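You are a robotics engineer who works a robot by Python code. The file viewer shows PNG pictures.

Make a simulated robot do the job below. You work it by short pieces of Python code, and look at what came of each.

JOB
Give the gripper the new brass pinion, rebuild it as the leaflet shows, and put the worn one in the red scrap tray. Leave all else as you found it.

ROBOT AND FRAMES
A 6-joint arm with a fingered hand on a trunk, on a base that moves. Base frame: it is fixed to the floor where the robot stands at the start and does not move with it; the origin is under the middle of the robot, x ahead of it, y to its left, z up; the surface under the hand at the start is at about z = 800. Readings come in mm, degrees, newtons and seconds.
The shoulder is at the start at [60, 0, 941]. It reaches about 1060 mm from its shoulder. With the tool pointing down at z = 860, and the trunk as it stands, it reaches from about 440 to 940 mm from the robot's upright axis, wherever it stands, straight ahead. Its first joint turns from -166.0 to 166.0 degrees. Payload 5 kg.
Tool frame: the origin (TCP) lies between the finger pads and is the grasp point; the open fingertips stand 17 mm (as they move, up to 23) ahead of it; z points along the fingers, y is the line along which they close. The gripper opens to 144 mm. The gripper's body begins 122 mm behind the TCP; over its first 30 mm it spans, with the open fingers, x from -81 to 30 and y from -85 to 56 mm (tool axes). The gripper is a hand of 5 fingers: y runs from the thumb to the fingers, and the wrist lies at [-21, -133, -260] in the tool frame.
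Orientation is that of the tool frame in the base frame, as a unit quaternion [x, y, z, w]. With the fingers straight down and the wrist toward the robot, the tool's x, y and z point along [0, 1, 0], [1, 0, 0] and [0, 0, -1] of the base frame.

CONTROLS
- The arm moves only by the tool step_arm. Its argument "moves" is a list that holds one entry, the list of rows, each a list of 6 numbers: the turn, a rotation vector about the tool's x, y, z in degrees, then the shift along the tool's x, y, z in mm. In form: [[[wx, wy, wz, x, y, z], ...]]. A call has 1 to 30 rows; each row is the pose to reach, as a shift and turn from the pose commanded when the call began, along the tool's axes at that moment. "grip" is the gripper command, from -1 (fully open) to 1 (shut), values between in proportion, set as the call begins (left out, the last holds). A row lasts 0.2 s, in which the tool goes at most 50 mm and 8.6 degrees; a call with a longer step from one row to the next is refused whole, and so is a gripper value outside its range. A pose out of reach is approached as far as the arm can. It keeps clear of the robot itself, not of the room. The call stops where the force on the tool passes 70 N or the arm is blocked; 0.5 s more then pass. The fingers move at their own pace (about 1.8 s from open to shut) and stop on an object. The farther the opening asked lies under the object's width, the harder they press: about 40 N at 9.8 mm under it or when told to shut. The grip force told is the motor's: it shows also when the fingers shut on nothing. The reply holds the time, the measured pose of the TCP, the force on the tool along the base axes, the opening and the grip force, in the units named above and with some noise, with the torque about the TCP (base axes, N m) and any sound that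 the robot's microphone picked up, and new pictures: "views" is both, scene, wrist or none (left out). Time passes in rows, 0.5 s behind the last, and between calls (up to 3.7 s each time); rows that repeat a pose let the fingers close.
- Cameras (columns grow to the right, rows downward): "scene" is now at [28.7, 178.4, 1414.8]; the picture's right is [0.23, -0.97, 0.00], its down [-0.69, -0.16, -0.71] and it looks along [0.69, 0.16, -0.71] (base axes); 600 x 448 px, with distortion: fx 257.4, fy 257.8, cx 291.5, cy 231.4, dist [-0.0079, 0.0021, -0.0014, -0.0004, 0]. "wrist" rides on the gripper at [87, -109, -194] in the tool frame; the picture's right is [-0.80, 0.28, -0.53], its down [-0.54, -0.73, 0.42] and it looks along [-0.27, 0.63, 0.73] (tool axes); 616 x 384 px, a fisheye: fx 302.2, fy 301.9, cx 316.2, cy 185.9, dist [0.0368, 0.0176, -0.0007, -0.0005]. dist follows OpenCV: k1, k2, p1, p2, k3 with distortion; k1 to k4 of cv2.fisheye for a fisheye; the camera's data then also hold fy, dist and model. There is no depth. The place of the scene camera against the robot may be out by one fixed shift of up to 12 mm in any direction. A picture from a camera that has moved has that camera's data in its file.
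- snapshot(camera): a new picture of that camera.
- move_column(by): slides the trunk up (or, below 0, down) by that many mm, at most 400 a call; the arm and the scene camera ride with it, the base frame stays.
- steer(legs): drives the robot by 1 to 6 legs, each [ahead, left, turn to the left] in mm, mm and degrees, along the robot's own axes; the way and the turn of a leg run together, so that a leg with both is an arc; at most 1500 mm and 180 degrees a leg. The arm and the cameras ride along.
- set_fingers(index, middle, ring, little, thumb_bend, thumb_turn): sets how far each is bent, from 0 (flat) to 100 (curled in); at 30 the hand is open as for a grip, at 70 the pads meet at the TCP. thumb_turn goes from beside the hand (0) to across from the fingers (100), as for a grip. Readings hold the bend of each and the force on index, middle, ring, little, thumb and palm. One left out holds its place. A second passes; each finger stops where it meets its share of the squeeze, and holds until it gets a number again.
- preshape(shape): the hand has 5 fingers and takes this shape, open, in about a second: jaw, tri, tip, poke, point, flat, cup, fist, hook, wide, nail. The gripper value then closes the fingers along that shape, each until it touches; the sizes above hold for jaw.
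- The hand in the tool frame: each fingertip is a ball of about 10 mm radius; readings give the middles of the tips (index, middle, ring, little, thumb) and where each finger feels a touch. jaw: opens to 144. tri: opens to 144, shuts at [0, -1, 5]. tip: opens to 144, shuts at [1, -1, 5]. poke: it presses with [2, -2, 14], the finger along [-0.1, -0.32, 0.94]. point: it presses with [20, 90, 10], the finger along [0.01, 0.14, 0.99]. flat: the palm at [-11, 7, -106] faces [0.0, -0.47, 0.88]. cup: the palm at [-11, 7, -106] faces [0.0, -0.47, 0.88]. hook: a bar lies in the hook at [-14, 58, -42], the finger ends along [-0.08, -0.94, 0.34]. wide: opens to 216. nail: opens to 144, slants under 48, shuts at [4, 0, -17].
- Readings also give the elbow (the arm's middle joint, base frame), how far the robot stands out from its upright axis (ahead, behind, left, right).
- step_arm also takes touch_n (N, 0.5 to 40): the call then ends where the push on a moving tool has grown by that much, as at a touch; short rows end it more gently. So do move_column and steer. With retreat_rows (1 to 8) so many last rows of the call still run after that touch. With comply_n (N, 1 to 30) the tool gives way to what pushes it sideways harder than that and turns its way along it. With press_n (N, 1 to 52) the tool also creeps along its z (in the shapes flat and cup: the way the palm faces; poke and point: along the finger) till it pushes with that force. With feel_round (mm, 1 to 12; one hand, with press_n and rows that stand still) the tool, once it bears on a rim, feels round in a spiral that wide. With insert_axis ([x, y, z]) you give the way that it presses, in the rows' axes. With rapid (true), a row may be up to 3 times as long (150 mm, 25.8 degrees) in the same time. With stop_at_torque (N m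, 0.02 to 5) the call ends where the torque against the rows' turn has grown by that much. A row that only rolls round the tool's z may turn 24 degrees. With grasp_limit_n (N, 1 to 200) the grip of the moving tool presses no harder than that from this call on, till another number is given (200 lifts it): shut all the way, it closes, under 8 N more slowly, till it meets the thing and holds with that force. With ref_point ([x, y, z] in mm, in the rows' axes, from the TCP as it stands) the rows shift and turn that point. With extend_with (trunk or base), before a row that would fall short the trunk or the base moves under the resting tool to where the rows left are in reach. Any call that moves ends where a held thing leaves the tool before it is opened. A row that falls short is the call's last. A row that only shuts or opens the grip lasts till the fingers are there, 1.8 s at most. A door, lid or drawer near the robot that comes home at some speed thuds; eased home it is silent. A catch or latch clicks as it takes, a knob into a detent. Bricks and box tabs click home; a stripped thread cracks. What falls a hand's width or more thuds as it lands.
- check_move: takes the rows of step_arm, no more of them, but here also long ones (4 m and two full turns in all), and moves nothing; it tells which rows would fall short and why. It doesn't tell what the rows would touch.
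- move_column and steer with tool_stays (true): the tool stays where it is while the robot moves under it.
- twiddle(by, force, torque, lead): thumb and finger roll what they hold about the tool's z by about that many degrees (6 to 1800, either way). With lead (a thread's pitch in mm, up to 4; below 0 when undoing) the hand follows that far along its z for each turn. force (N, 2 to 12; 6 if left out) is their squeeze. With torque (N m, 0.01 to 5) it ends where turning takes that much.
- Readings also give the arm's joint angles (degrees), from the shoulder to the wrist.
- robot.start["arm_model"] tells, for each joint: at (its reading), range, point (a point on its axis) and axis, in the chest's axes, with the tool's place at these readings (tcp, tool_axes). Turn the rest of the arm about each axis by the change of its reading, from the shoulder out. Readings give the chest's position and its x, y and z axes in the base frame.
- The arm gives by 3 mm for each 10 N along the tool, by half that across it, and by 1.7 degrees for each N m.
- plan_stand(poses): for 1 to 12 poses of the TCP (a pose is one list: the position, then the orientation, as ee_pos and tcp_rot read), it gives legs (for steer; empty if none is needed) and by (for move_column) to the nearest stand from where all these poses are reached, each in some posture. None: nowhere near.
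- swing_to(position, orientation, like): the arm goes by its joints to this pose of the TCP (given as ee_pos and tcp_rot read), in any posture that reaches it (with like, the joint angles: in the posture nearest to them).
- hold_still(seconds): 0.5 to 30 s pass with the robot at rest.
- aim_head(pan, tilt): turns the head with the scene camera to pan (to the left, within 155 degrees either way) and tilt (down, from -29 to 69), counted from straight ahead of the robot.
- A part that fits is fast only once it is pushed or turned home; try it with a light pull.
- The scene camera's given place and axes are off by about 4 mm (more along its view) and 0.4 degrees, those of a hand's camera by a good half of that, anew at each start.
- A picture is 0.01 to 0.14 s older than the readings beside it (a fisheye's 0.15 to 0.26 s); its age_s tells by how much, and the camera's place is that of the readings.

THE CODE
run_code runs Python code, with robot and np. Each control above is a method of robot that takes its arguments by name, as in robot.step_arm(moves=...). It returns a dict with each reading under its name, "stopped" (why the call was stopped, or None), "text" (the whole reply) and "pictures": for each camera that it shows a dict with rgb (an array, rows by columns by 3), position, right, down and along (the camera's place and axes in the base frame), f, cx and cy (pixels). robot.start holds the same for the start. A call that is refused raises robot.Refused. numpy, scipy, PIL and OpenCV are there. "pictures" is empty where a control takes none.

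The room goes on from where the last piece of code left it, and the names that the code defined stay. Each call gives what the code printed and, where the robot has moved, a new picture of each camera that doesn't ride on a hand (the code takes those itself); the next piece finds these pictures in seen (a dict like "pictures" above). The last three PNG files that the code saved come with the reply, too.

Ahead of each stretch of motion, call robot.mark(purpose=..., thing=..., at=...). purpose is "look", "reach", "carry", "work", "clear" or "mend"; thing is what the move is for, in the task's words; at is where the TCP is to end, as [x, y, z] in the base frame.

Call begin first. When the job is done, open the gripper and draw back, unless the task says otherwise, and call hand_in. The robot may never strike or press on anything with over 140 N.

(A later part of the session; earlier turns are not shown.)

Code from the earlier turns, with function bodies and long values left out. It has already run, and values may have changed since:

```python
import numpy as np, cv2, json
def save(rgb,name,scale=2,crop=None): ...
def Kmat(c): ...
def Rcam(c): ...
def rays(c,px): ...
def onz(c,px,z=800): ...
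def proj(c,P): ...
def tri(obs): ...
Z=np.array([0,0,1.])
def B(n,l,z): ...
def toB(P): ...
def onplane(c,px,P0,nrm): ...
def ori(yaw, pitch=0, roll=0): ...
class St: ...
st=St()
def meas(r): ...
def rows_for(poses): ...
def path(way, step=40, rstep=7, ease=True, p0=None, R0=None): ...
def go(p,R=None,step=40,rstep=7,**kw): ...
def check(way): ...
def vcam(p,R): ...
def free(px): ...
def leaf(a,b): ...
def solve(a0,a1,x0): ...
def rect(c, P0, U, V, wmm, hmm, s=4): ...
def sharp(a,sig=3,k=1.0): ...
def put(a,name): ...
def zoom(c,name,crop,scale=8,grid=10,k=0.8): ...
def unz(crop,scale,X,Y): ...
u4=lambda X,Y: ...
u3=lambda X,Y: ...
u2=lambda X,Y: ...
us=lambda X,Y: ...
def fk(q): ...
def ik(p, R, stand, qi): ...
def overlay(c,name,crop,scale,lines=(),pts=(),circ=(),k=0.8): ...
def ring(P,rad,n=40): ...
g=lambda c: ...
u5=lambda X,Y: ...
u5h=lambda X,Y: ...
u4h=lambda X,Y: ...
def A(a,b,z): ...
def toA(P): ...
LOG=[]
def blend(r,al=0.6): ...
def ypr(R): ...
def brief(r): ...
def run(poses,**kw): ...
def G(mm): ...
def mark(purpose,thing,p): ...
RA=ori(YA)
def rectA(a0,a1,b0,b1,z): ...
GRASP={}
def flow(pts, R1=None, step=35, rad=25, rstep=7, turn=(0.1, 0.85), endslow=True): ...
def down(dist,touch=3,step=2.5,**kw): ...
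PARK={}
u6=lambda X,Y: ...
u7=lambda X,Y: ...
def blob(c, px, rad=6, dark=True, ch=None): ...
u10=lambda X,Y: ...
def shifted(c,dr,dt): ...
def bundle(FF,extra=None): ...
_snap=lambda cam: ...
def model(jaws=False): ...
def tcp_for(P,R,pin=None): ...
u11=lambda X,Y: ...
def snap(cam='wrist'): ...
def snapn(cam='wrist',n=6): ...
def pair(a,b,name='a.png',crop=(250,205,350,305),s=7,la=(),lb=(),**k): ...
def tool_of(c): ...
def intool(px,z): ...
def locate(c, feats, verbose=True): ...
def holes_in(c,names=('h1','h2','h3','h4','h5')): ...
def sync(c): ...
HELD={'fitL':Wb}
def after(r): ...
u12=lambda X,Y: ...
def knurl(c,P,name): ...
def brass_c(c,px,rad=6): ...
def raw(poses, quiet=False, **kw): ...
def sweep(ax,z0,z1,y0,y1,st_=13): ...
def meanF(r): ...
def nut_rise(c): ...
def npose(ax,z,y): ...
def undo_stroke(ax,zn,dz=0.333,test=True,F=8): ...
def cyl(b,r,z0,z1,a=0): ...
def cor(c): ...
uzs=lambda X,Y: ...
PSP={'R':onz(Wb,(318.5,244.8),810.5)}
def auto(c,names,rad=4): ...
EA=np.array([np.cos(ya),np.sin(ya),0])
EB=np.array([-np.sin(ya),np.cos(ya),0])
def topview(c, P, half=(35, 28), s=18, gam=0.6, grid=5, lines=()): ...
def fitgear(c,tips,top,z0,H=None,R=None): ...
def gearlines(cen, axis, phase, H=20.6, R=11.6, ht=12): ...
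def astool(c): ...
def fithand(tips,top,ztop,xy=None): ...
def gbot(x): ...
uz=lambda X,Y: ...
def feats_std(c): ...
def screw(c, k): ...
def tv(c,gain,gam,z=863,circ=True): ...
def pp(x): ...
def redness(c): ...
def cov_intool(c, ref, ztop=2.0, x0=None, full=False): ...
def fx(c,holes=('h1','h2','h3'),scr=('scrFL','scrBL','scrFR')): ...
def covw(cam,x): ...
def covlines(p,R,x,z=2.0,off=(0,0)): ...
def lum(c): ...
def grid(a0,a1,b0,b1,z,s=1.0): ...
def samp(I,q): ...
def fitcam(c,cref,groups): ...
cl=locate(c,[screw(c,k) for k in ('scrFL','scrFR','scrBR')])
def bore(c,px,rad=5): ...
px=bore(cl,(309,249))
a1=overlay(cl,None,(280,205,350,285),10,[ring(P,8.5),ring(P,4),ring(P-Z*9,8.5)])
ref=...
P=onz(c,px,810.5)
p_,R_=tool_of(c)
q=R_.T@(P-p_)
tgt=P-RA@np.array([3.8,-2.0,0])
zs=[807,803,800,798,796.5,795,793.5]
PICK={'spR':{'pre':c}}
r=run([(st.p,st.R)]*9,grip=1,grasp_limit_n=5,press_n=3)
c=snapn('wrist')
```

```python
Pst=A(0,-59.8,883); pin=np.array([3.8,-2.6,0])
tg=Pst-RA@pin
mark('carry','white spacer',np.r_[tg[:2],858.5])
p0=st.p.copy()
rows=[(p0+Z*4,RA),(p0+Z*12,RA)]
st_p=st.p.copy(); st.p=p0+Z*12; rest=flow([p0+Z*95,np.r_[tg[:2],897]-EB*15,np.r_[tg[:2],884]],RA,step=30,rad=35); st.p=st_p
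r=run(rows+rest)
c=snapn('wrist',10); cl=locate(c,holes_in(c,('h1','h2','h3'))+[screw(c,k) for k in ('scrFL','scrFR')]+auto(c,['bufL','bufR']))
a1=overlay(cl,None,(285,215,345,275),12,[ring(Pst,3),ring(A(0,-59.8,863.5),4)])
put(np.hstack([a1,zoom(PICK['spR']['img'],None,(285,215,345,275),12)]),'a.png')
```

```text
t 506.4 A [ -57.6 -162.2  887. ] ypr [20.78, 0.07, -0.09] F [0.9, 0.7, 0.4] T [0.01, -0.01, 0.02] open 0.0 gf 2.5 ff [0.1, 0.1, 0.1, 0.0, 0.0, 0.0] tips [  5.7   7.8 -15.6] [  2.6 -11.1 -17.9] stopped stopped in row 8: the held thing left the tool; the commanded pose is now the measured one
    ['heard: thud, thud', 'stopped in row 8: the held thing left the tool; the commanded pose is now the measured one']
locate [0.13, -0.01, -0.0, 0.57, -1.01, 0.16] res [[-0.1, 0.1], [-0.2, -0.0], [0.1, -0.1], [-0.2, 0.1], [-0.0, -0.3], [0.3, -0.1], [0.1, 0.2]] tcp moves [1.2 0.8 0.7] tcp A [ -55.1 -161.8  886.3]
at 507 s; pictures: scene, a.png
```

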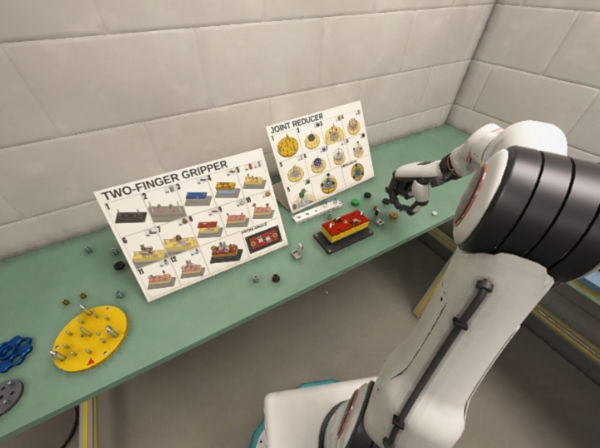

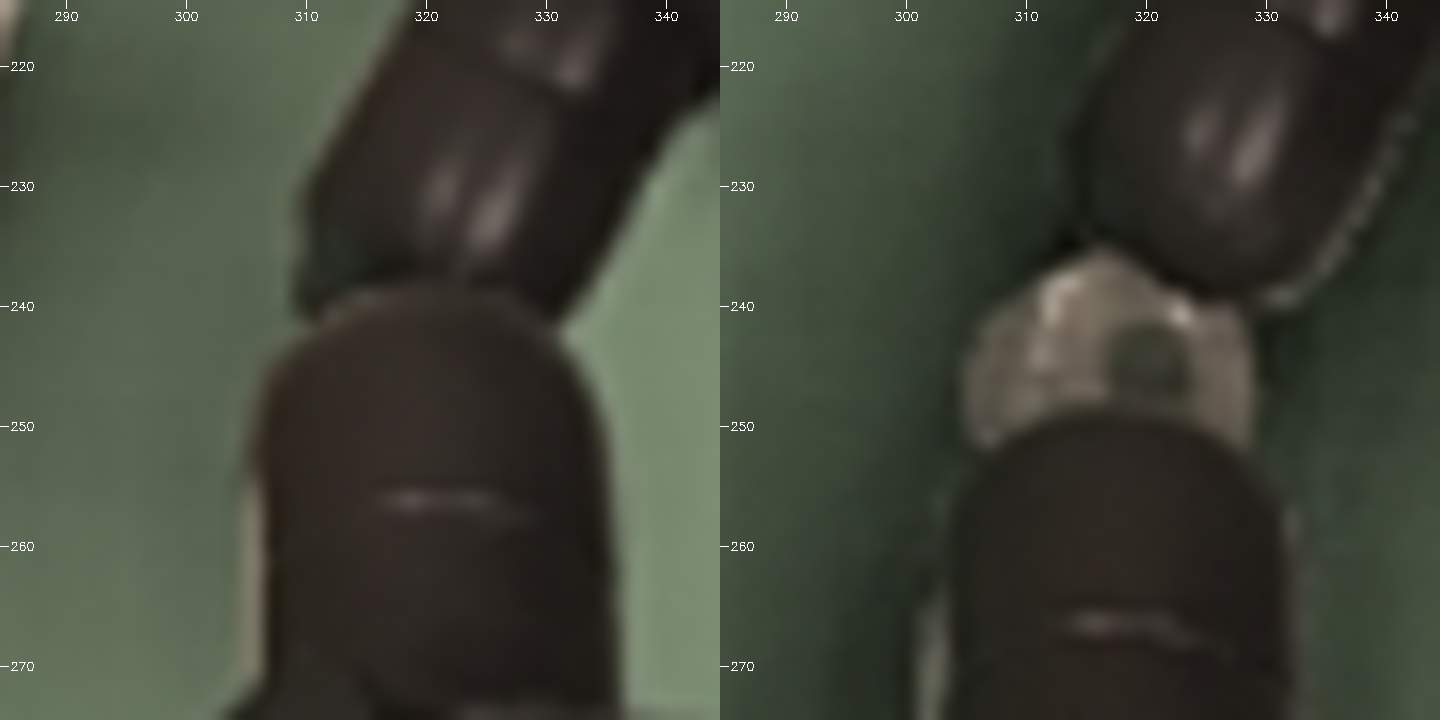

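```python
s=snapn('scene',8); c=snapn('wrist',6)
save(s['rgb'],'s.png',4,(250,150,520,420)); save(c['rgb'],'w.png',2)
save(seen['scene']['rgb'],'s0.png',4,(250,150,520,420))
```

```text
at 508 s; pictures: s.png, w.png, s0.png
```

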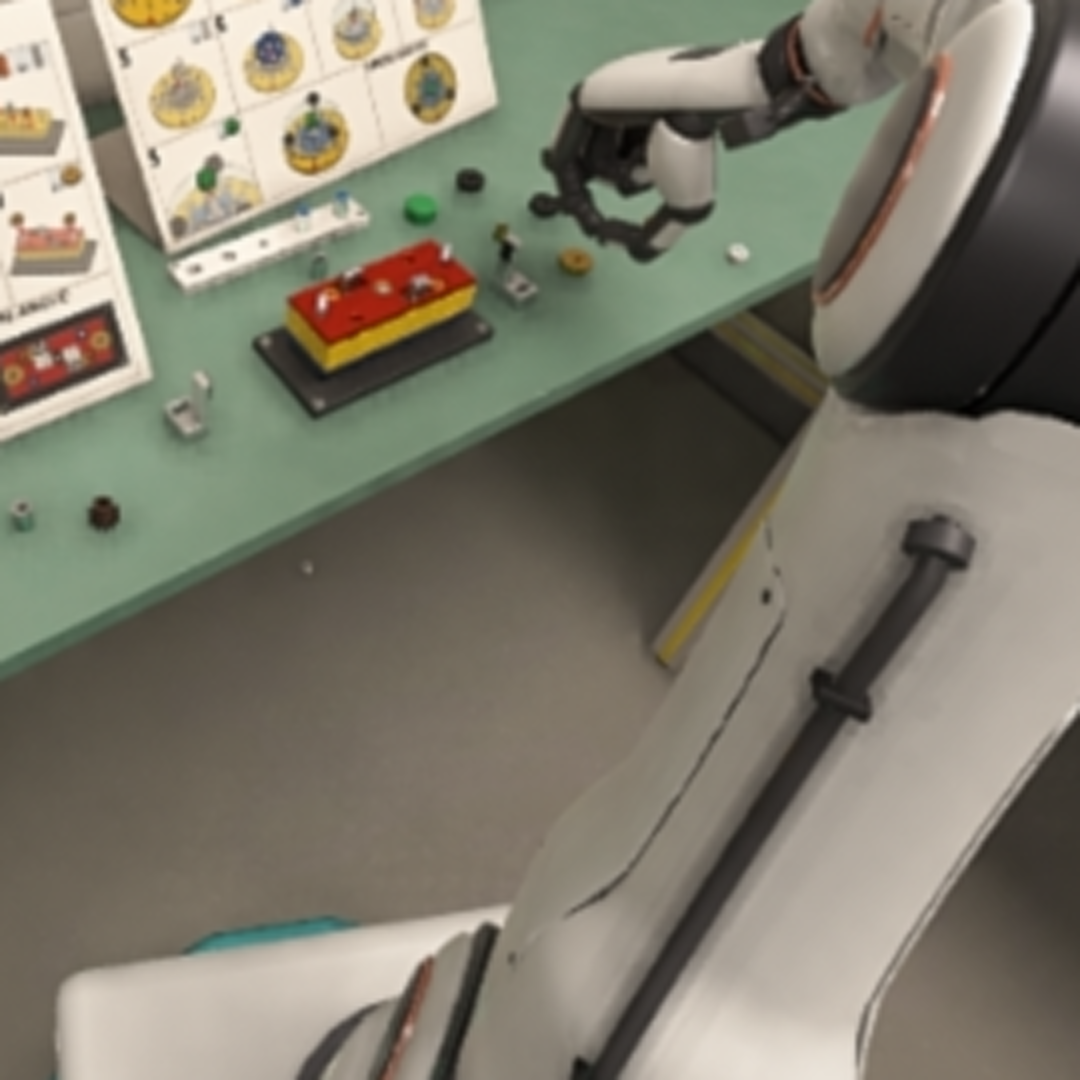

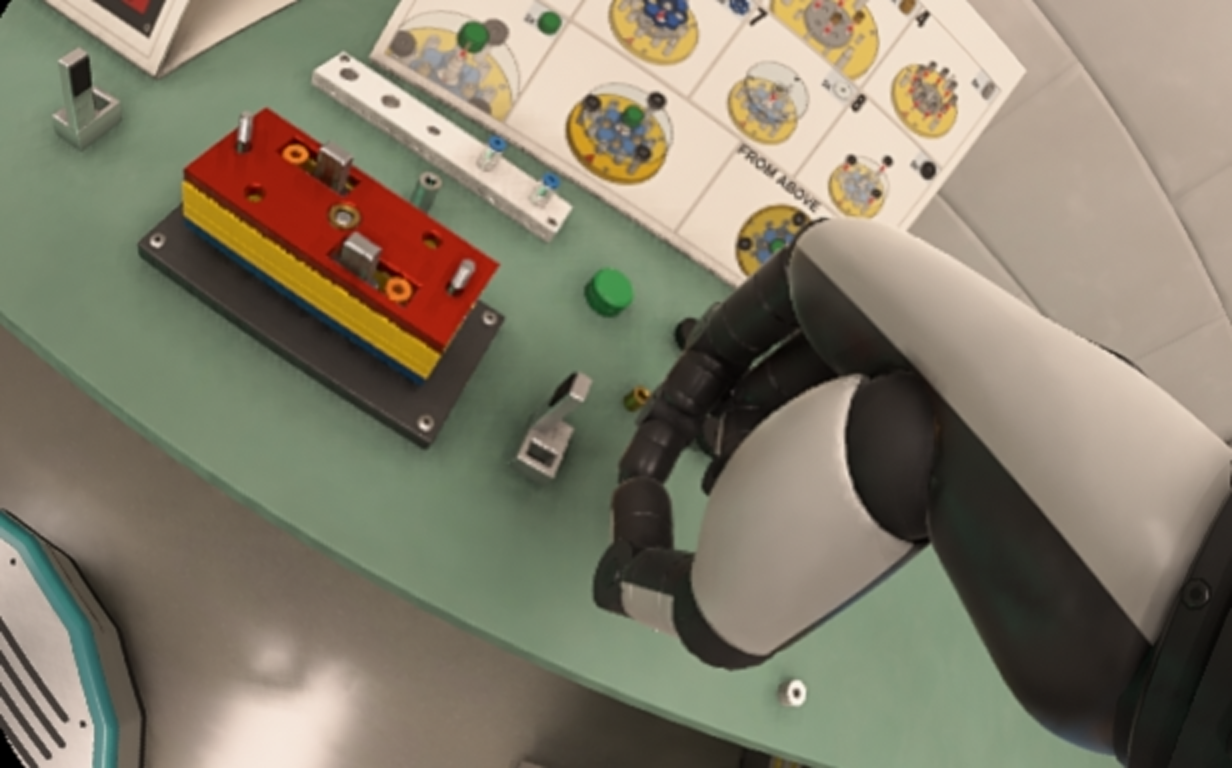

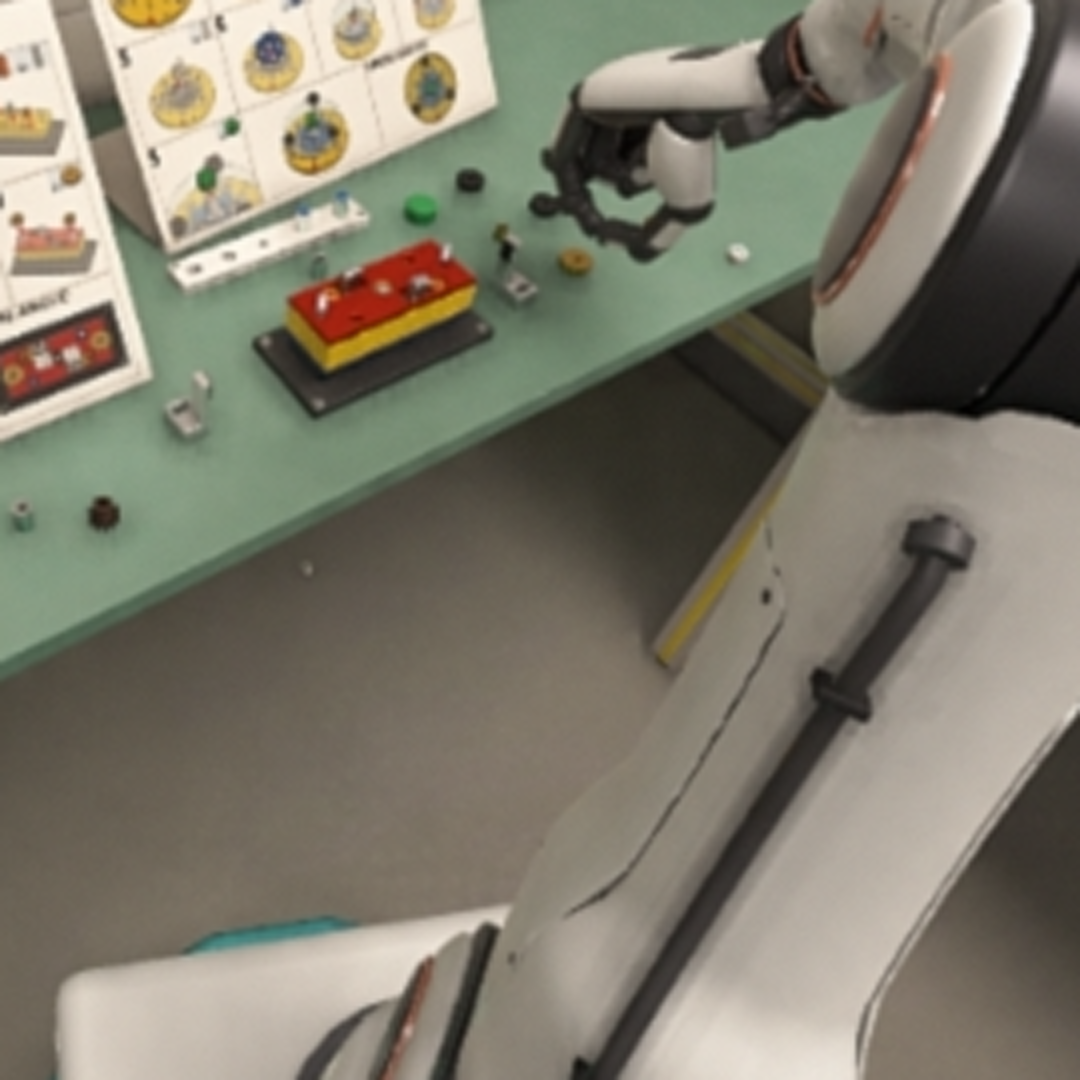

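```python
im=np.asarray(s['rgb'],float).mean(2); sub=im[286:298,321:333]; print(np.round(sub-np.median(sub)).astype(int))
w=np.clip(sub-np.median(sub)-6,0,None); yy,xx=np.mgrid[286:298,321:333]; pxs=np.array([(w*xx).sum()/w.sum(),(w*yy).sum()/w.sum()]); print(pxs)
PF=onz(s,pxs,8); print(PF,toB(PF),toA(PF))
print(s['position'],toB(s['position']))
print(json.dumps(robot.start['arm_model']) if 'json' in globals() else robot.start['arm_model'])
print(st.last['text'])
for nm,px in [('foot front',(416,316)),('foot',(438,288)),('foot2',(447,272)),('rear beam',(430,232))]:
    print(nm,toB(onz(s,px,0)))
save(s['rgb'],'s.png',2)
```

```text
[[-8 -7 -6 -6 -6 -5 -4 -4 -3 -3 -2 -1]
 [-6 -6 -6 -5 -5 -4 -3 -3 -2 -1  0  0]
 [-6 -5 -6 -6 -5 -5 -4 -4 -3 -1 -1  1]
 [-5 -6 -5 -5 -5 -3 -3 -3 -2 -1  0  1]
 [-4 -5 -5 -4  1 12 11 -1 -2  0  1  2]
 [-3 -4 -4 -4  7 21 30  2 -1  0  1  2]
 [-1 -3 -4 -5  5 31 43  4 -1  2  3  3]
 [ 0 -1 -2 -3 -3  6 13  0  1  4  4  5]
 [ 1  0 -1  0 -1  0  1  1  3  4  5  6]
 [ 1  1  1  2  3  3  3  4  6  6  7  8]
 [ 2  3  3  4  5  5  5  7  8  8  8  9]
 [ 3  4  5  5  6  6  6  7  8  8  9  9]]
[327.3 292.4]
[ 889.8 -353.5    8. ] [ 715.2 -636.5    8. ] [ 214.6 -183.8    8. ]
[  64.    -7.1 1414.9] [  57.7  -28.6 1414.9]
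{"at": [-58.65, -8.3, 0.0, 110.25, -55.85, 72.81, 51.09], "range": [[-164.0, 164.0], [-84.0, 118.0], [0.0, 0.0], [2.0, 147.0], [-164.0, 164.0], [-164.0, 164.0], [-172.0, 172.0]], "point": [[59.8, -0.9, -171.4], [59.8, -1.1, 0.3], [51.8, -14.3, 105.2], [53.3, -12.1, 355.9], [124.4, 104.5, 367.2], [266.4, 337.7, 309.8], [308.5, 337.8, 253.8]], "axis": [[0.0002, 0.0012, -1.0], [-0.854, 0.5203, 0.0004], [0.0, 0.0, 0.0], [-0.854, 0.5203, 0.0004], [0.5091, 0.8357, -0.2059], [-0.2375, 0.5451, -0.804], [0.6016, 0.0013, -0.7988]], "slides": [false, false, false, false, false, false, false], "tcp": [399.6, 359.4, 49.5], "tool_axes": [[-0.0002, 1.0, 0.0015], [1.0, 0.0002, -0.0003], [-0.0003, 0.0015, -1.0]]}
time_s: 506.4
ee_pos: [627.8, -430.4, 887.0]
tcp_rot: [0.568, 0.823, 0.001, 0.0]
contact_force: [0.9, 0.7, 0.4]
torque: [0.01, -0.01, 0.02]
opening: 0.0
grip_force: 2.5
shape: nail
bend: [75.0, 93.0, 95.0, 96.0, 56.0, 100.0]
finger forces: [0.1, 0.1, 0.1, 0.0, 0.0, 0.0]
fingertips: [[5.7, 7.8, -15.6], [-12.2, -6.6, -67.4], [-35.5, -10.5, -78.9], [-51.7, -11.1, -88.2], [2.6, -11.1, -17.9]]
joint angles: [39.3, 18.4, 0.0, 93.5, 22.2, 64.5, -97.4]
elbow: [206.4, -245.6, 1264.0]
joints allow a turn about the tool's z of: [40.0, -60.0]
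trunk travel left (down, up): [-350.0, 240.0]
robot x, y, heading: [29.8, -148.3, -0.3]
stands out: [667.0, 319.0, 319.0, 407.0]
chest position: [32.8, -149.9, 941.5]
chest axes: [[1.0, -0.0057, -0.0009], [0.0057, 1.0, 0.0007], [0.0009, -0.0008, 1.0]]
head pan, tilt: [-8.0, 45.0]
heard: thud, thud
stopped in row 8: the held thing left the tool; the commanded pose is now the measured one
foot front [  338.4 -1009.      0. ]
foot [  407.9 -1280.      0. ]
foot2 [  464.9 -1436.6     0. ]
rear beam [  785.1 -1642.2     0. ]
at 508 s; pictures: s.png
```

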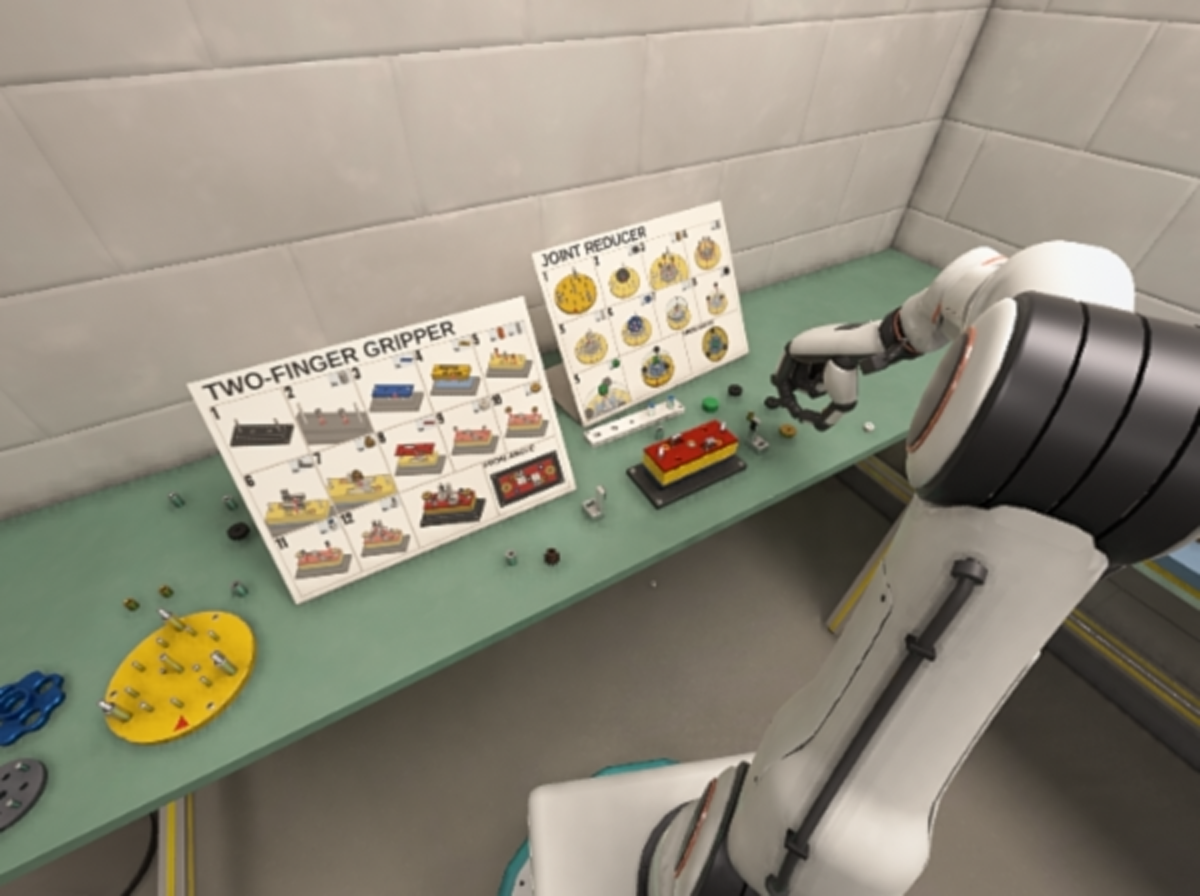

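```python
for r_ in LOG:
    if (355<r_['time_s']<397 or 503<r_['time_s']<508 or 420<r_['time_s']<468):
        print(r_['time_s'],r_['shape'],toA(r_['ee_pos'])[2],r_['opening'],r_['grip_force'],r_['bend'],r_['fingertips'][0],r_['fingertips'][4],[l for l in r_['text'].split('\n') if l.startswith(('touch','heard'))])
put(np.hstack([zoom(x,None,(290,215,345,275),7) for x in (GRASP['spR']['img'],HELD['spR'],PARK['spR']['img'],PARK['spR']['free'])]),'a.png')
put(np.hstack([zoom(x,None,(290,215,345,275),7) for x in (GRASP['spL']['img'],HELD['spL'],PARK['spL']['img'],PARK['spL']['free'])]),'b.png')
s=snapn('scene',10)
put(zoom(s,None,(365,160,440,235),14,10),'c.png')
```

```text
356.1 tip 880.7 31.3 0.1 [61.0, 93.0, 95.0, 96.0, 61.0, 100.0] [0.9, 25.0, 5.9] [-0.3, -26.3, 4.0] []
357.0 tip 881.9 20.4 0.0 [62.0, 93.0, 95.0, 96.0, 66.0, 100.0] [0.8, 22.1, 4.9] [-0.9, -19.7, 5.3] ['touch: [-, -, -, -, [4.7, -26.0, 17.4]]']
359.8 tip 894.9 30.3 0.0 [60.0, 93.0, 95.0, 96.0, 61.0, 100.0] [-0.6, 26.3, 6.2] [0.6, -26.8, 3.6] []
362.6 nail 895.0 43.4 0.1 [71.0, 93.0, 95.0, 96.0, 48.0, 100.0] [2.8, 28.1, -16.5] [2.3, -31.9, -18.5] []
364.6 nail 869.3 32.7 0.0 [71.0, 93.0, 95.0, 96.0, 48.0, 100.0] [3.2, 28.1, -15.7] [3.1, -28.8, -18.6] []
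366.5 nail 858.8 35.4 0.0 [71.0, 93.0, 95.0, 96.0, 48.0, 100.0] [3.2, 28.1, -15.7] [3.1, -28.8, -18.6] ['touch: [[8.1, 22.6, -4.9], -, -, -, -]']
369.9 nail 857.7 8.7 4.2 [74.0, 100.0, 100.0, 100.0, 52.0, 100.0] [4.7, 12.3, -16.8] [3.0, -17.4, -17.4] ['touch: [[3.6, 5.9, -7.1], -, -, -, [2.1, -9.3, -8.6]]']
371.8 nail 885.1 6.8 3.1 [74.0, 97.0, 99.0, 100.0, 52.0, 100.0] [5.8, 11.1, -15.9] [3.0, -17.4, -17.4] ['touch: [[1.1, 6.1, -6.7], -, -, -, [3.7, -9.7, -8.5]]']
374.1 nail 804.4 5.3 3.4 [74.0, 98.0, 100.0, 100.0, 53.0, 100.0] [5.5, 12.5, -14.7] [3.4, -17.3, -17.0] ['touch: [[1.8, 6.4, -7.2], -, -, -, [1.2, -9.2, -8.1]]']
375.9 nail 795.8 5.3 3.3 [74.0, 97.0, 99.0, 100.0, 53.0, 100.0] [5.5, 12.5, -14.7] [3.4, -17.3, -17.0] ['touch: [[2.5, 5.4, -7.4], -, -, -, [0.8, -8.8, -8.1]]']
377.1 nail 796.5 31.0 0.2 [71.0, 94.0, 96.0, 97.0, 48.0, 100.0] [3.5, 28.4, -16.0] [3.2, -29.2, -16.8] []
379.9 nail 881.4 35.2 0.1 [71.0, 93.0, 95.0, 96.0, 48.0, 100.0] [3.5, 28.4, -16.0] [3.2, -29.2, -16.8] []
381.8 nail 857.9 35.7 0.2 [71.0, 93.0, 95.0, 96.0, 48.0, 100.0] [3.5, 28.4, -16.0] [3.2, -29.2, -16.8] ['touch: [[7.4, 21.7, -4.8], -, -, -, -]']
385.5 nail 857.4 9.6 4.9 [74.0, 99.0, 100.0, 100.0, 50.0, 100.0] [4.4, 12.3, -15.6] [2.7, -18.9, -17.9] ['touch: [[5.5, 4.8, -13.2], -, -, -, [4.2, -10.4, -14.9]]']
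387.4 nail 885.8 7.0 4.7 [74.0, 100.0, 100.0, 100.0, 51.0, 100.0] [5.2, 12.8, -16.7] [2.9, -17.4, -18.4] ['touch: [[0.6, 5.4, -8.4], -, -, -, [1.0, -11.0, -7.6]]']
391.7 nail 808.3 7.0 4.9 [74.0, 100.0, 100.0, 100.0, 51.0, 100.0] [5.2, 12.8, -16.7] [2.9, -17.4, -18.4] ['touch: [[0.9, 4.6, -7.9], -, -, -, [0.3, -10.5, -7.9]]']
393.8 nail 798.3 7.0 5.0 [74.0, 100.0, 100.0, 100.0, 51.0, 100.0] [5.2, 12.8, -16.7] [2.9, -17.4, -18.4] ['touch: [[1.6, 4.5, -9.4], -, -, -, [2.1, -10.9, -9.5]]']
395.8 nail 799.5 35.0 0.0 [70.0, 93.0, 95.0, 96.0, 48.0, 100.0] [3.2, 27.7, -16.3] [3.1, -29.6, -17.5] []
422.6 nail 882.8 36.7 0.1 [70.0, 93.0, 95.0, 96.0, 48.0, 100.0] [3.3, 28.7, -15.5] [2.9, -30.2, -17.9] []
425.4 nail 851.1 37.7 0.1 [70.0, 93.0, 95.0, 96.0, 48.0, 100.0] [3.3, 28.7, -15.5] [2.9, -30.2, -17.9] ['touch: [[8.0, 25.0, -5.8], -, -, -, -]']
428.8 nail 852.4 5.8 5.0 [75.0, 99.0, 100.0, 100.0, 51.0, 100.0] [5.0, 9.5, -15.8] [2.7, -17.9, -18.1] ['touch: [[5.5, 4.1, -10.7], -, -, -, [2.8, -10.1, -9.7]]']
430.1 nail 860.6 4.2 3.0 [74.0, 98.0, 100.0, 100.0, 52.0, 100.0] [4.5, 10.6, -15.1] [3.0, -16.9, -18.4] ['touch: [[4.1, 4.5, -6.8], -, -, -, [3.3, -8.8, -6.9]]']
431.8 nail 886.1 4.2 2.9 [74.0, 98.0, 99.0, 100.0, 52.0, 100.0] [4.5, 10.6, -15.1] [3.0, -16.9, -18.4] ['touch: [[3.0, 3.8, -7.7], -, -, -, [2.6, -9.2, -6.6]]']
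436.0 nail 820.1 3.5 2.9 [74.0, 97.0, 99.0, 100.0, 52.0, 100.0] [5.1, 9.9, -14.6] [3.0, -16.9, -18.4] ['touch: [[2.3, 3.8, -5.6], -, -, -, [2.5, -8.9, -6.7]]']
437.8 nail 812.6 3.6 4.0 [74.0, 97.0, 99.0, 100.0, 52.0, 100.0] [5.1, 9.9, -14.6] [2.9, -17.5, -16.8] ['touch: [[3.3, 2.9, -7.9], -, -, -, [3.2, -9.7, -6.9]]']
439.8 nail 812.2 30.7 0.0 [71.0, 93.0, 95.0, 96.0, 48.0, 100.0] [2.6, 25.3, -15.9] [3.1, -27.6, -16.5] []
443.9 nail 848.0 30.7 0.1 [71.0, 93.0, 95.0, 96.0, 48.0, 100.0] [2.6, 25.3, -15.9] [3.1, -27.6, -16.5] []
446.1 nail 808.3 30.7 0.3 [71.0, 93.0, 95.0, 96.0, 48.0, 100.0] [2.6, 25.3, -15.9] [3.1, -27.6, -16.5] []
448.4 nail 812.0 5.4 6.3 [75.0, 99.0, 100.0, 100.0, 51.0, 100.0] [4.5, 10.6, -16.2] [3.6, -17.2, -17.5] ['touch: [[4.9, 2.7, -9.3], -, -, -, [6.4, -9.4, -7.7]]']
450.1 nail 824.3 3.0 6.3 [74.0, 100.0, 100.0, 100.0, 52.0, 100.0] [5.1, 9.9, -15.4] [2.7, -15.6, -18.1] ['touch: [[6.7, 4.5, -6.7], -, -, -, [6.5, -8.7, -6.6]]']
458.0 nail 885.6 2.8 5.7 [75.0, 100.0, 100.0, 100.0, 52.0, 100.0] [5.0, 10.4, -16.0] [2.7, -15.6, -18.1] ['touch: [[5.8, 3.9, -7.2], -, -, -, [8.3, -9.9, -6.9]]']
459.2 nail 879.6 2.8 6.7 [75.0, 100.0, 100.0, 100.0, 52.0, 100.0] [5.0, 10.4, -16.0] [2.7, -15.6, -18.1] ['touch: [[5.6, 3.4, -6.0], -, -, -, [9.2, -9.7, -6.7]]']
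459.6 nail 879.8 2.8 6.4 [75.0, 100.0, 100.0, 100.0, 52.0, 100.0] [5.0, 10.4, -16.0] [2.7, -15.6, -18.1] ['touch: [[5.9, 3.5, -6.2], -, -, -, [7.8, -9.8, -6.8]]']
461.2 nail 875.6 3.6 6.8 [75.0, 100.0, 100.0, 100.0, 52.0, 100.0] [5.0, 10.4, -16.0] [2.7, -15.6, -18.1] ['touch: [[5.7, 4.6, -6.7], -, -, -, [7.5, -9.1, -6.7]]']
465.8 nail 854.0 3.6 6.2 [75.0, 100.0, 100.0, 100.0, 53.0, 100.0] [5.0, 10.4, -16.0] [2.7, -15.6, -18.1] ['touch: [[6.3, 3.6, -7.3], -, -, -, [7.3, -9.6, -8.1]]']
467.9 nail 855.4 30.7 0.0 [71.0, 93.0, 95.0, 96.0, 48.0, 100.0] [2.7, 25.5, -13.9] [3.3, -26.8, -18.0] []
504.4 nail 795.5 8.6 4.7 [74.0, 99.0, 100.0, 100.0, 50.0, 100.0] [4.9, 11.5, -15.9] [3.1, -18.9, -17.7] ['touch: [[4.3, 5.0, -13.6], -, -, -, [3.6, -9.8, -15.0]]']
506.4 nail 887.0 0.0 2.5 [75.0, 93.0, 95.0, 96.0, 56.0, 100.0] [5.7, 7.8, -15.6] [2.6, -11.1, -17.9] ['heard: thud, thud']
at 508 s; pictures: a.png, b.png, c.png
```

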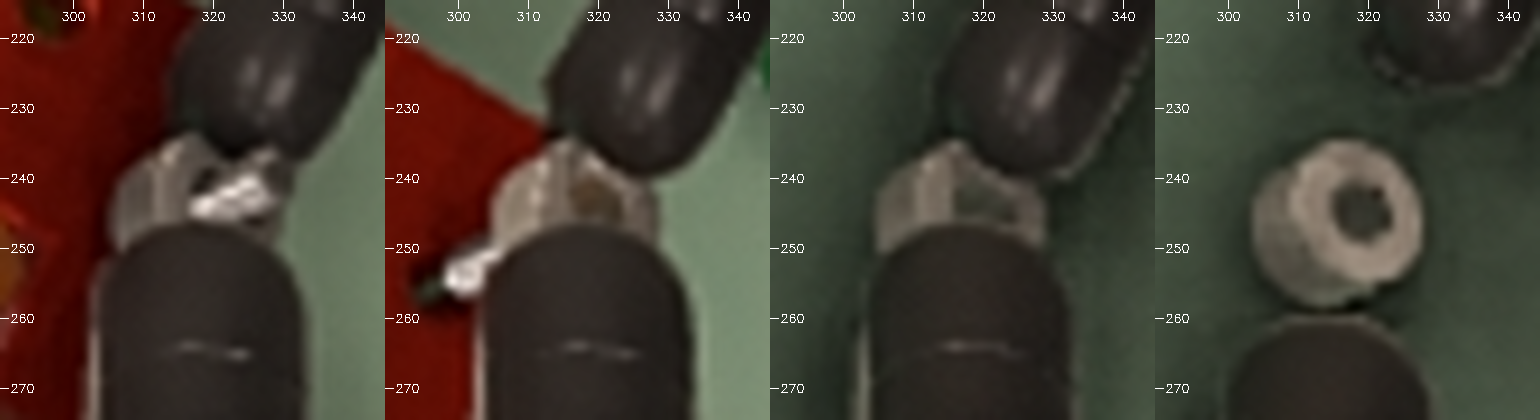

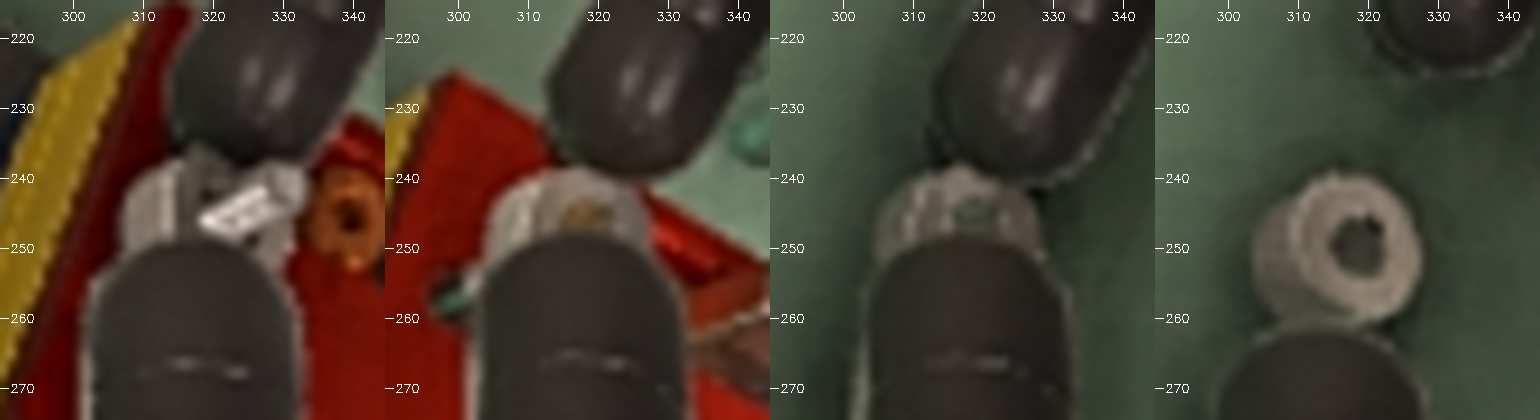

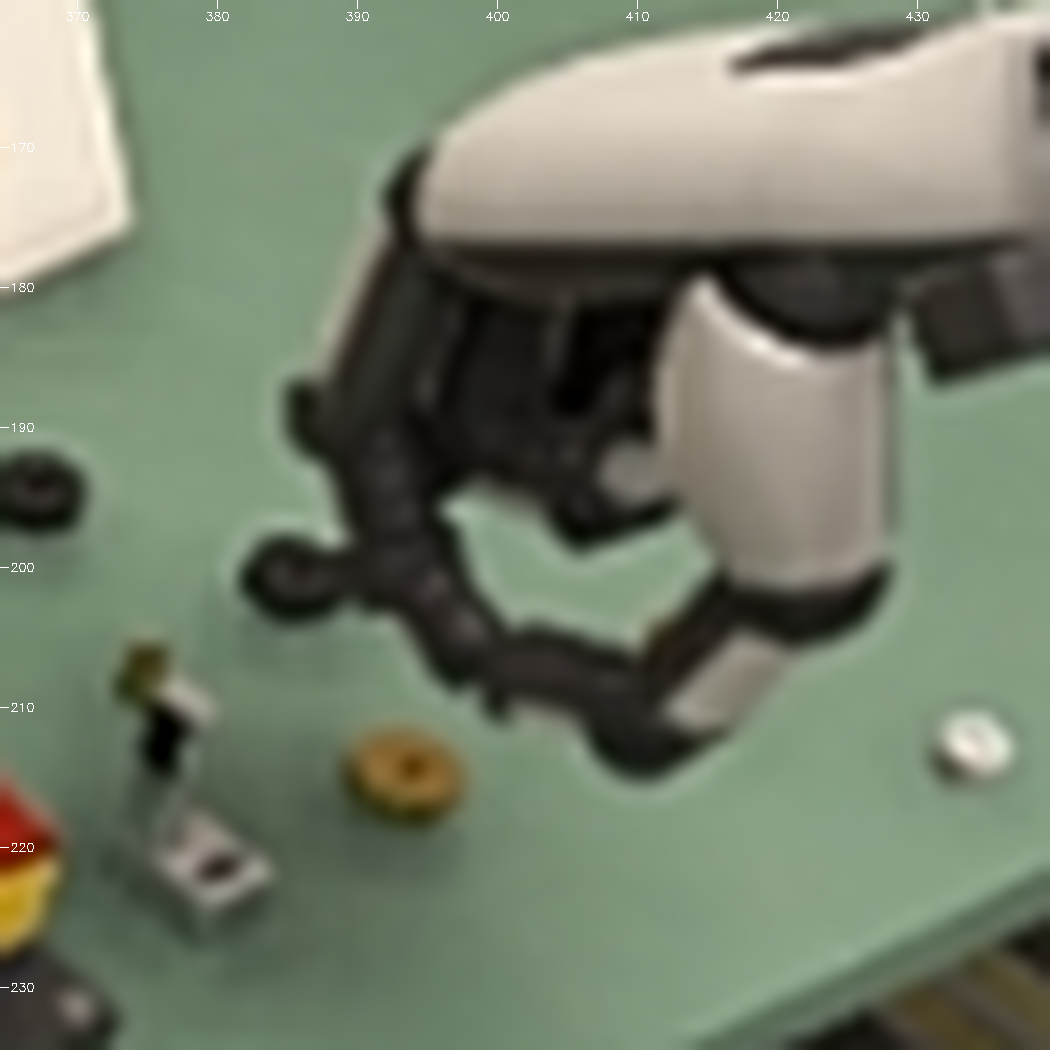

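```python
c=snapn('wrist',4); cl=locate(c,holes_in(c,('h1','h2','h3'))+[screw(c,k) for k in ('scrFL','scrFR')]+auto(c,['bufL','bufR']))
st.p,st.R=tool_of(c)
tg=PSP['L']+EA*0.8-RA@np.array([3.8,-2.0,0])
mark('reach','white spacer',np.r_[tg[:2],795.5])
r=run(flow([np.r_[tg[:2],870]+EB*20,np.r_[tg[:2],811]],RA,step=35,rad=50),grip=G(35),grasp_limit_n=200)
c=snapn('wrist'); px=bore(c,proj(c,PSP['L'])[0]); P=onz(c,px,810.5); p_,R_=tool_of(c); print(px,toA(P),toA(p_),R_.T@(P-p_))
put(overlay(c,None,(280,205,350,285),10,[ring(P,8),ring(P,3.5),ring(P-Z*9,8)]),'a.png')
```

```text
locate [0.12, 0.0, -0.02, 0.5, -0.96, 0.3] res [[-0.1, 0.3], [-0.1, -0.1], [0.1, -0.1], [-0.2, 0.1], [-0.0, -0.3], [0.3, -0.2], [0.1, 0.2]] tcp moves [1.3 0.8 0.6] tcp A [ -55.1 -161.8  886.1]
t 510.0 A [ -72.6 -349.4  809.7] ypr [20.87, -0.13, 0.19] F [0.4, -0.1, -0.8] T [0.03, 0.01, 0.02] open 35.1 gf 0.0 ff [0.1, 0.0, 0.0, 0.0, 0.1, 0.0] tips [  2.8  27.6 -16.2] [  3.  -29.3 -18. ] stopped None
[309.5 250.7] [ -74.8 -347.1  810.5] [ -71.1 -350.7  810.8] [ 3.5 -3.7  0.3]
at 510 s; pictures: scene, a.png
```

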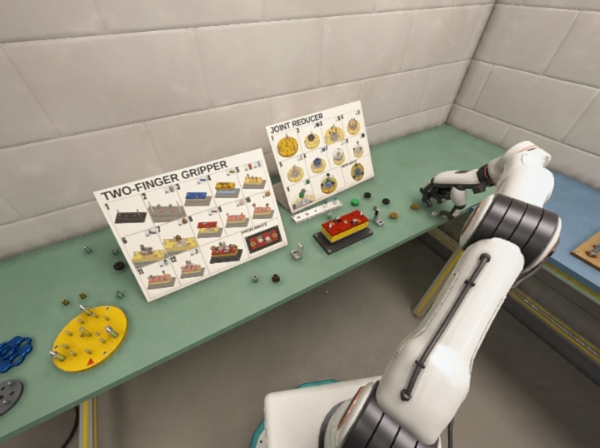

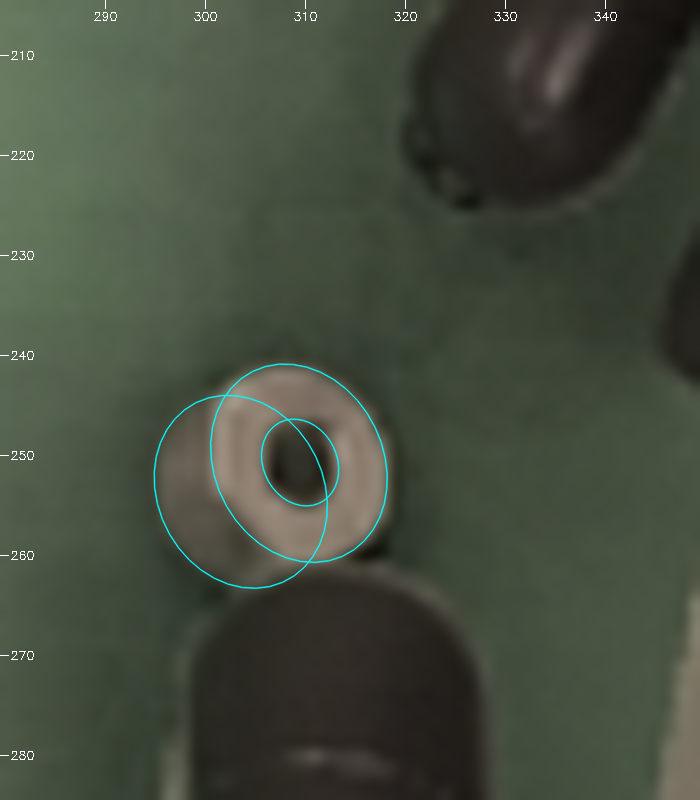

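```python
sync(c); st.p=st.p-Z*0.5
tgt=P-RA@np.array([3.6,-2.2,0])
r=raw([(np.r_[tgt[:2],z],RA) for z in [807,803,800,798,796.5,795,793.5]],touch_n=2)
c=snapn('wrist',4); px=bore(c,(319,244)); print(px,intool(px,-14.6))
PICK['spL']={'pre':c}
r=run([(st.p,st.R)]*9,grip=1,grasp_limit_n=5,press_n=3)
c=snapn('wrist',4); PICK['spL']['img']=c
put(np.hstack([zoom(x,None,(290,215,345,275),10) for x in (PICK['spL']['pre'],c,PICK['spR']['img'])]),'a.png')
```

```text
t 511.7 A [ -72.8 -351.2  794.4] ypr [20.87, -0.22, 0.12] F [0.8, 0.9, 1.4] T [0.03, -0.01, -0.02] open 34.9 gf 0.0 ff [0.7, 0.0, 0.0, 0.0, 0.1, 0.0] tips [  3.2  27.7 -16.6] [  3.  -29.3 -18. ] stopped None
    ['touch: [[8.1, 22.3, -4.5], -, -, -, -]']
[319.4 243.3] [  4.5  -2.3 -14.6]
t 515.6 A [ -75.1 -352.5  794.1] ypr [20.87, -0.22, 0.12] F [-0.5, -0.6, 2.5] T [0.03, 0.03, 0.01] open 9.6 gf 4.5 ff [5.8, 0.0, 0.0, 0.0, 5.5, 0.1] tips [  4.5  13.  -15.7] [  2.7 -18.2 -17.2] stopped None
    ['mean force: [0.01, -0.38, 2.77]', 'touch: [[4.1, 6.0, -13.9], -, -, -, [4.1, -10.1, -15.1]]']
at 516 s; pictures: scene, a.png
```

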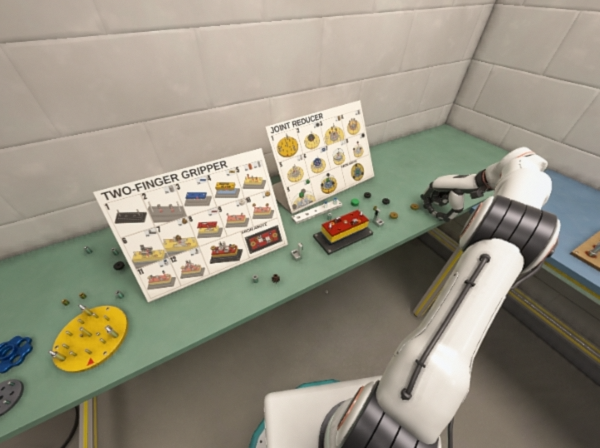

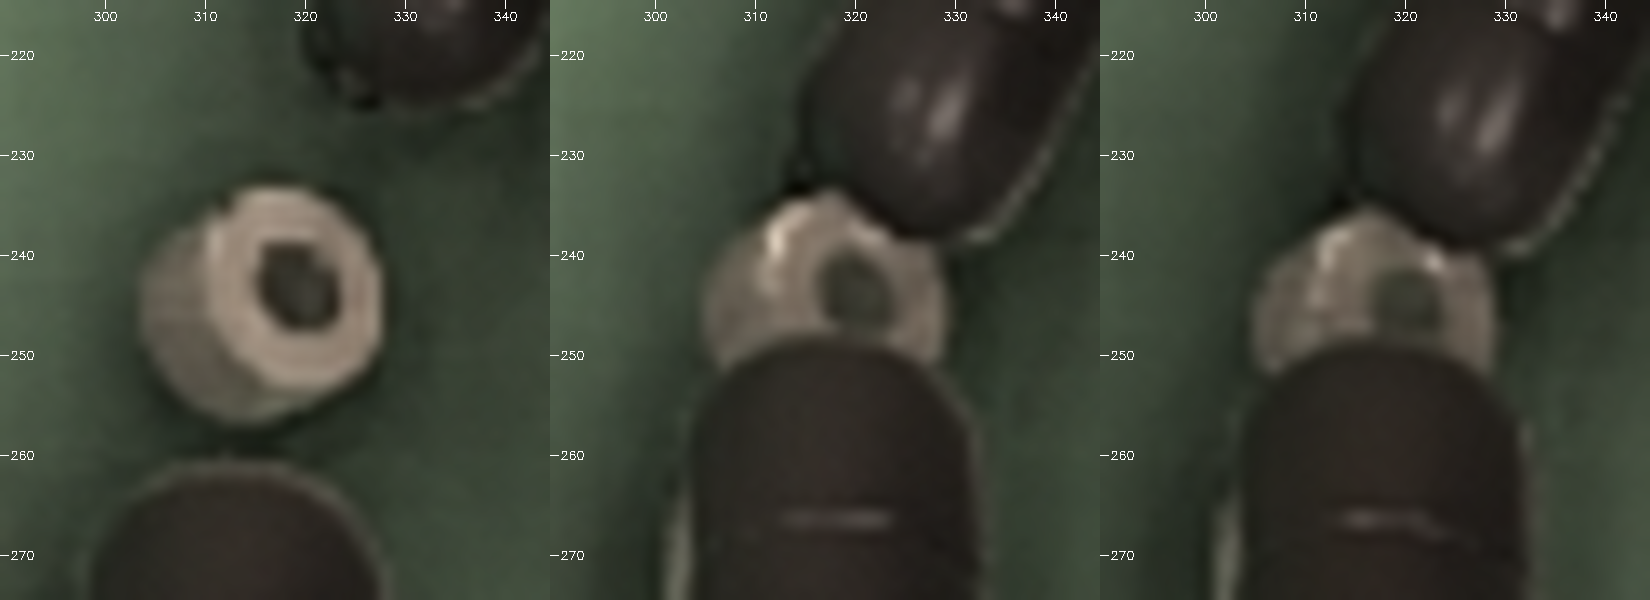

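```python
p0=st.p.copy()
r=raw([(p0+Z*d,st.R) for d in (0.6,1.2,1.8,2.4,3.0,3.0)])
c=snapn('wrist',4)
put(np.hstack([zoom(x,None,(290,215,345,275),10) for x in (c,PICK['spL']['img'],HELD['spL'])]),'a.png')
```

```text
t 517.4 A [ -73.9 -350.8  794.8] ypr [20.87, -0.13, 0.19] F [1.0, -0.3, -0.2] T [-0.02, -0.02, 0.02] open 8.7 gf 4.9 ff [4.4, 0.0, 0.0, 0.0, 4.0, 0.0] tips [  4.5  13.  -15.7] [  2.8 -18.1 -17.1] stopped None
    ['touch: [[4.4, 5.5, -14.8], -, -, -, [3.9, -10.1, -13.3]]']
at 517 s; pictures: scene, a.png
```

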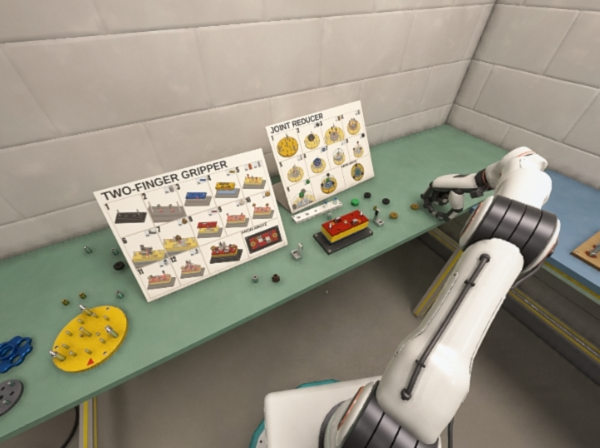

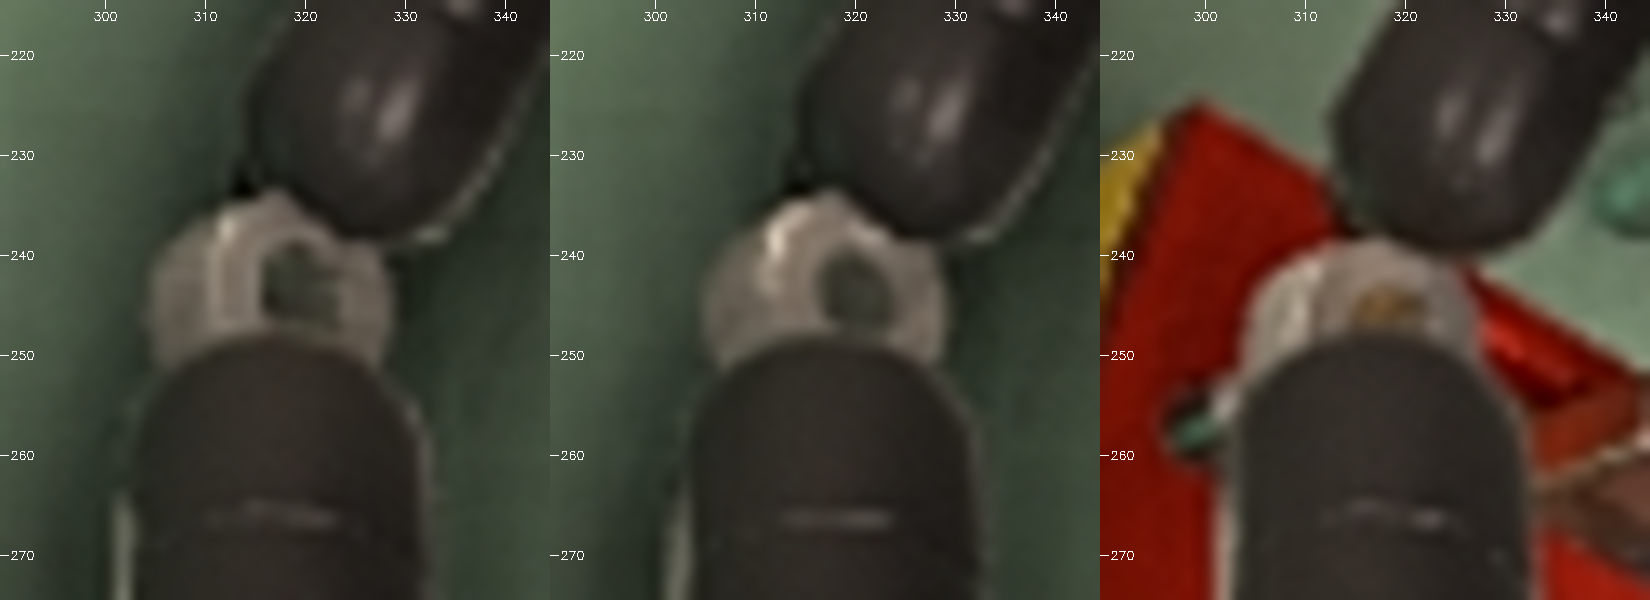

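```python
p0=st.p.copy()
r=raw([(p0+Z*d,st.R) for d in (0.5,1.0,1.5,2.0,2.5,2.5)])
c=snapn('wrist',4); print(toA(tool_of(c)[0]))
put(np.hstack([zoom(x,None,(290,215,345,275),10) for x in (c,PICK['spL']['img'],HELD['spL'])]),'a.png')
```

```text
t 518.7 A [ -73.8 -350.6  797.6] ypr [20.87, -0.13, 0.19] F [0.5, 0.0, 0.0] T [-0.02, 0.01, -0.01] open 8.7 gf 5.0 ff [4.3, 0.0, 0.1, 0.1, 4.1, 0.0] tips [  4.5  13.  -15.7] [  2.8 -18.1 -17.1] stopped None
    ['touch: [[4.1, 4.2, -15.2], -, -, -, [3.7, -10.0, -14.5]]']
[ -73.  -351.7  798.1]
at 519 s; pictures: scene, a.png
```

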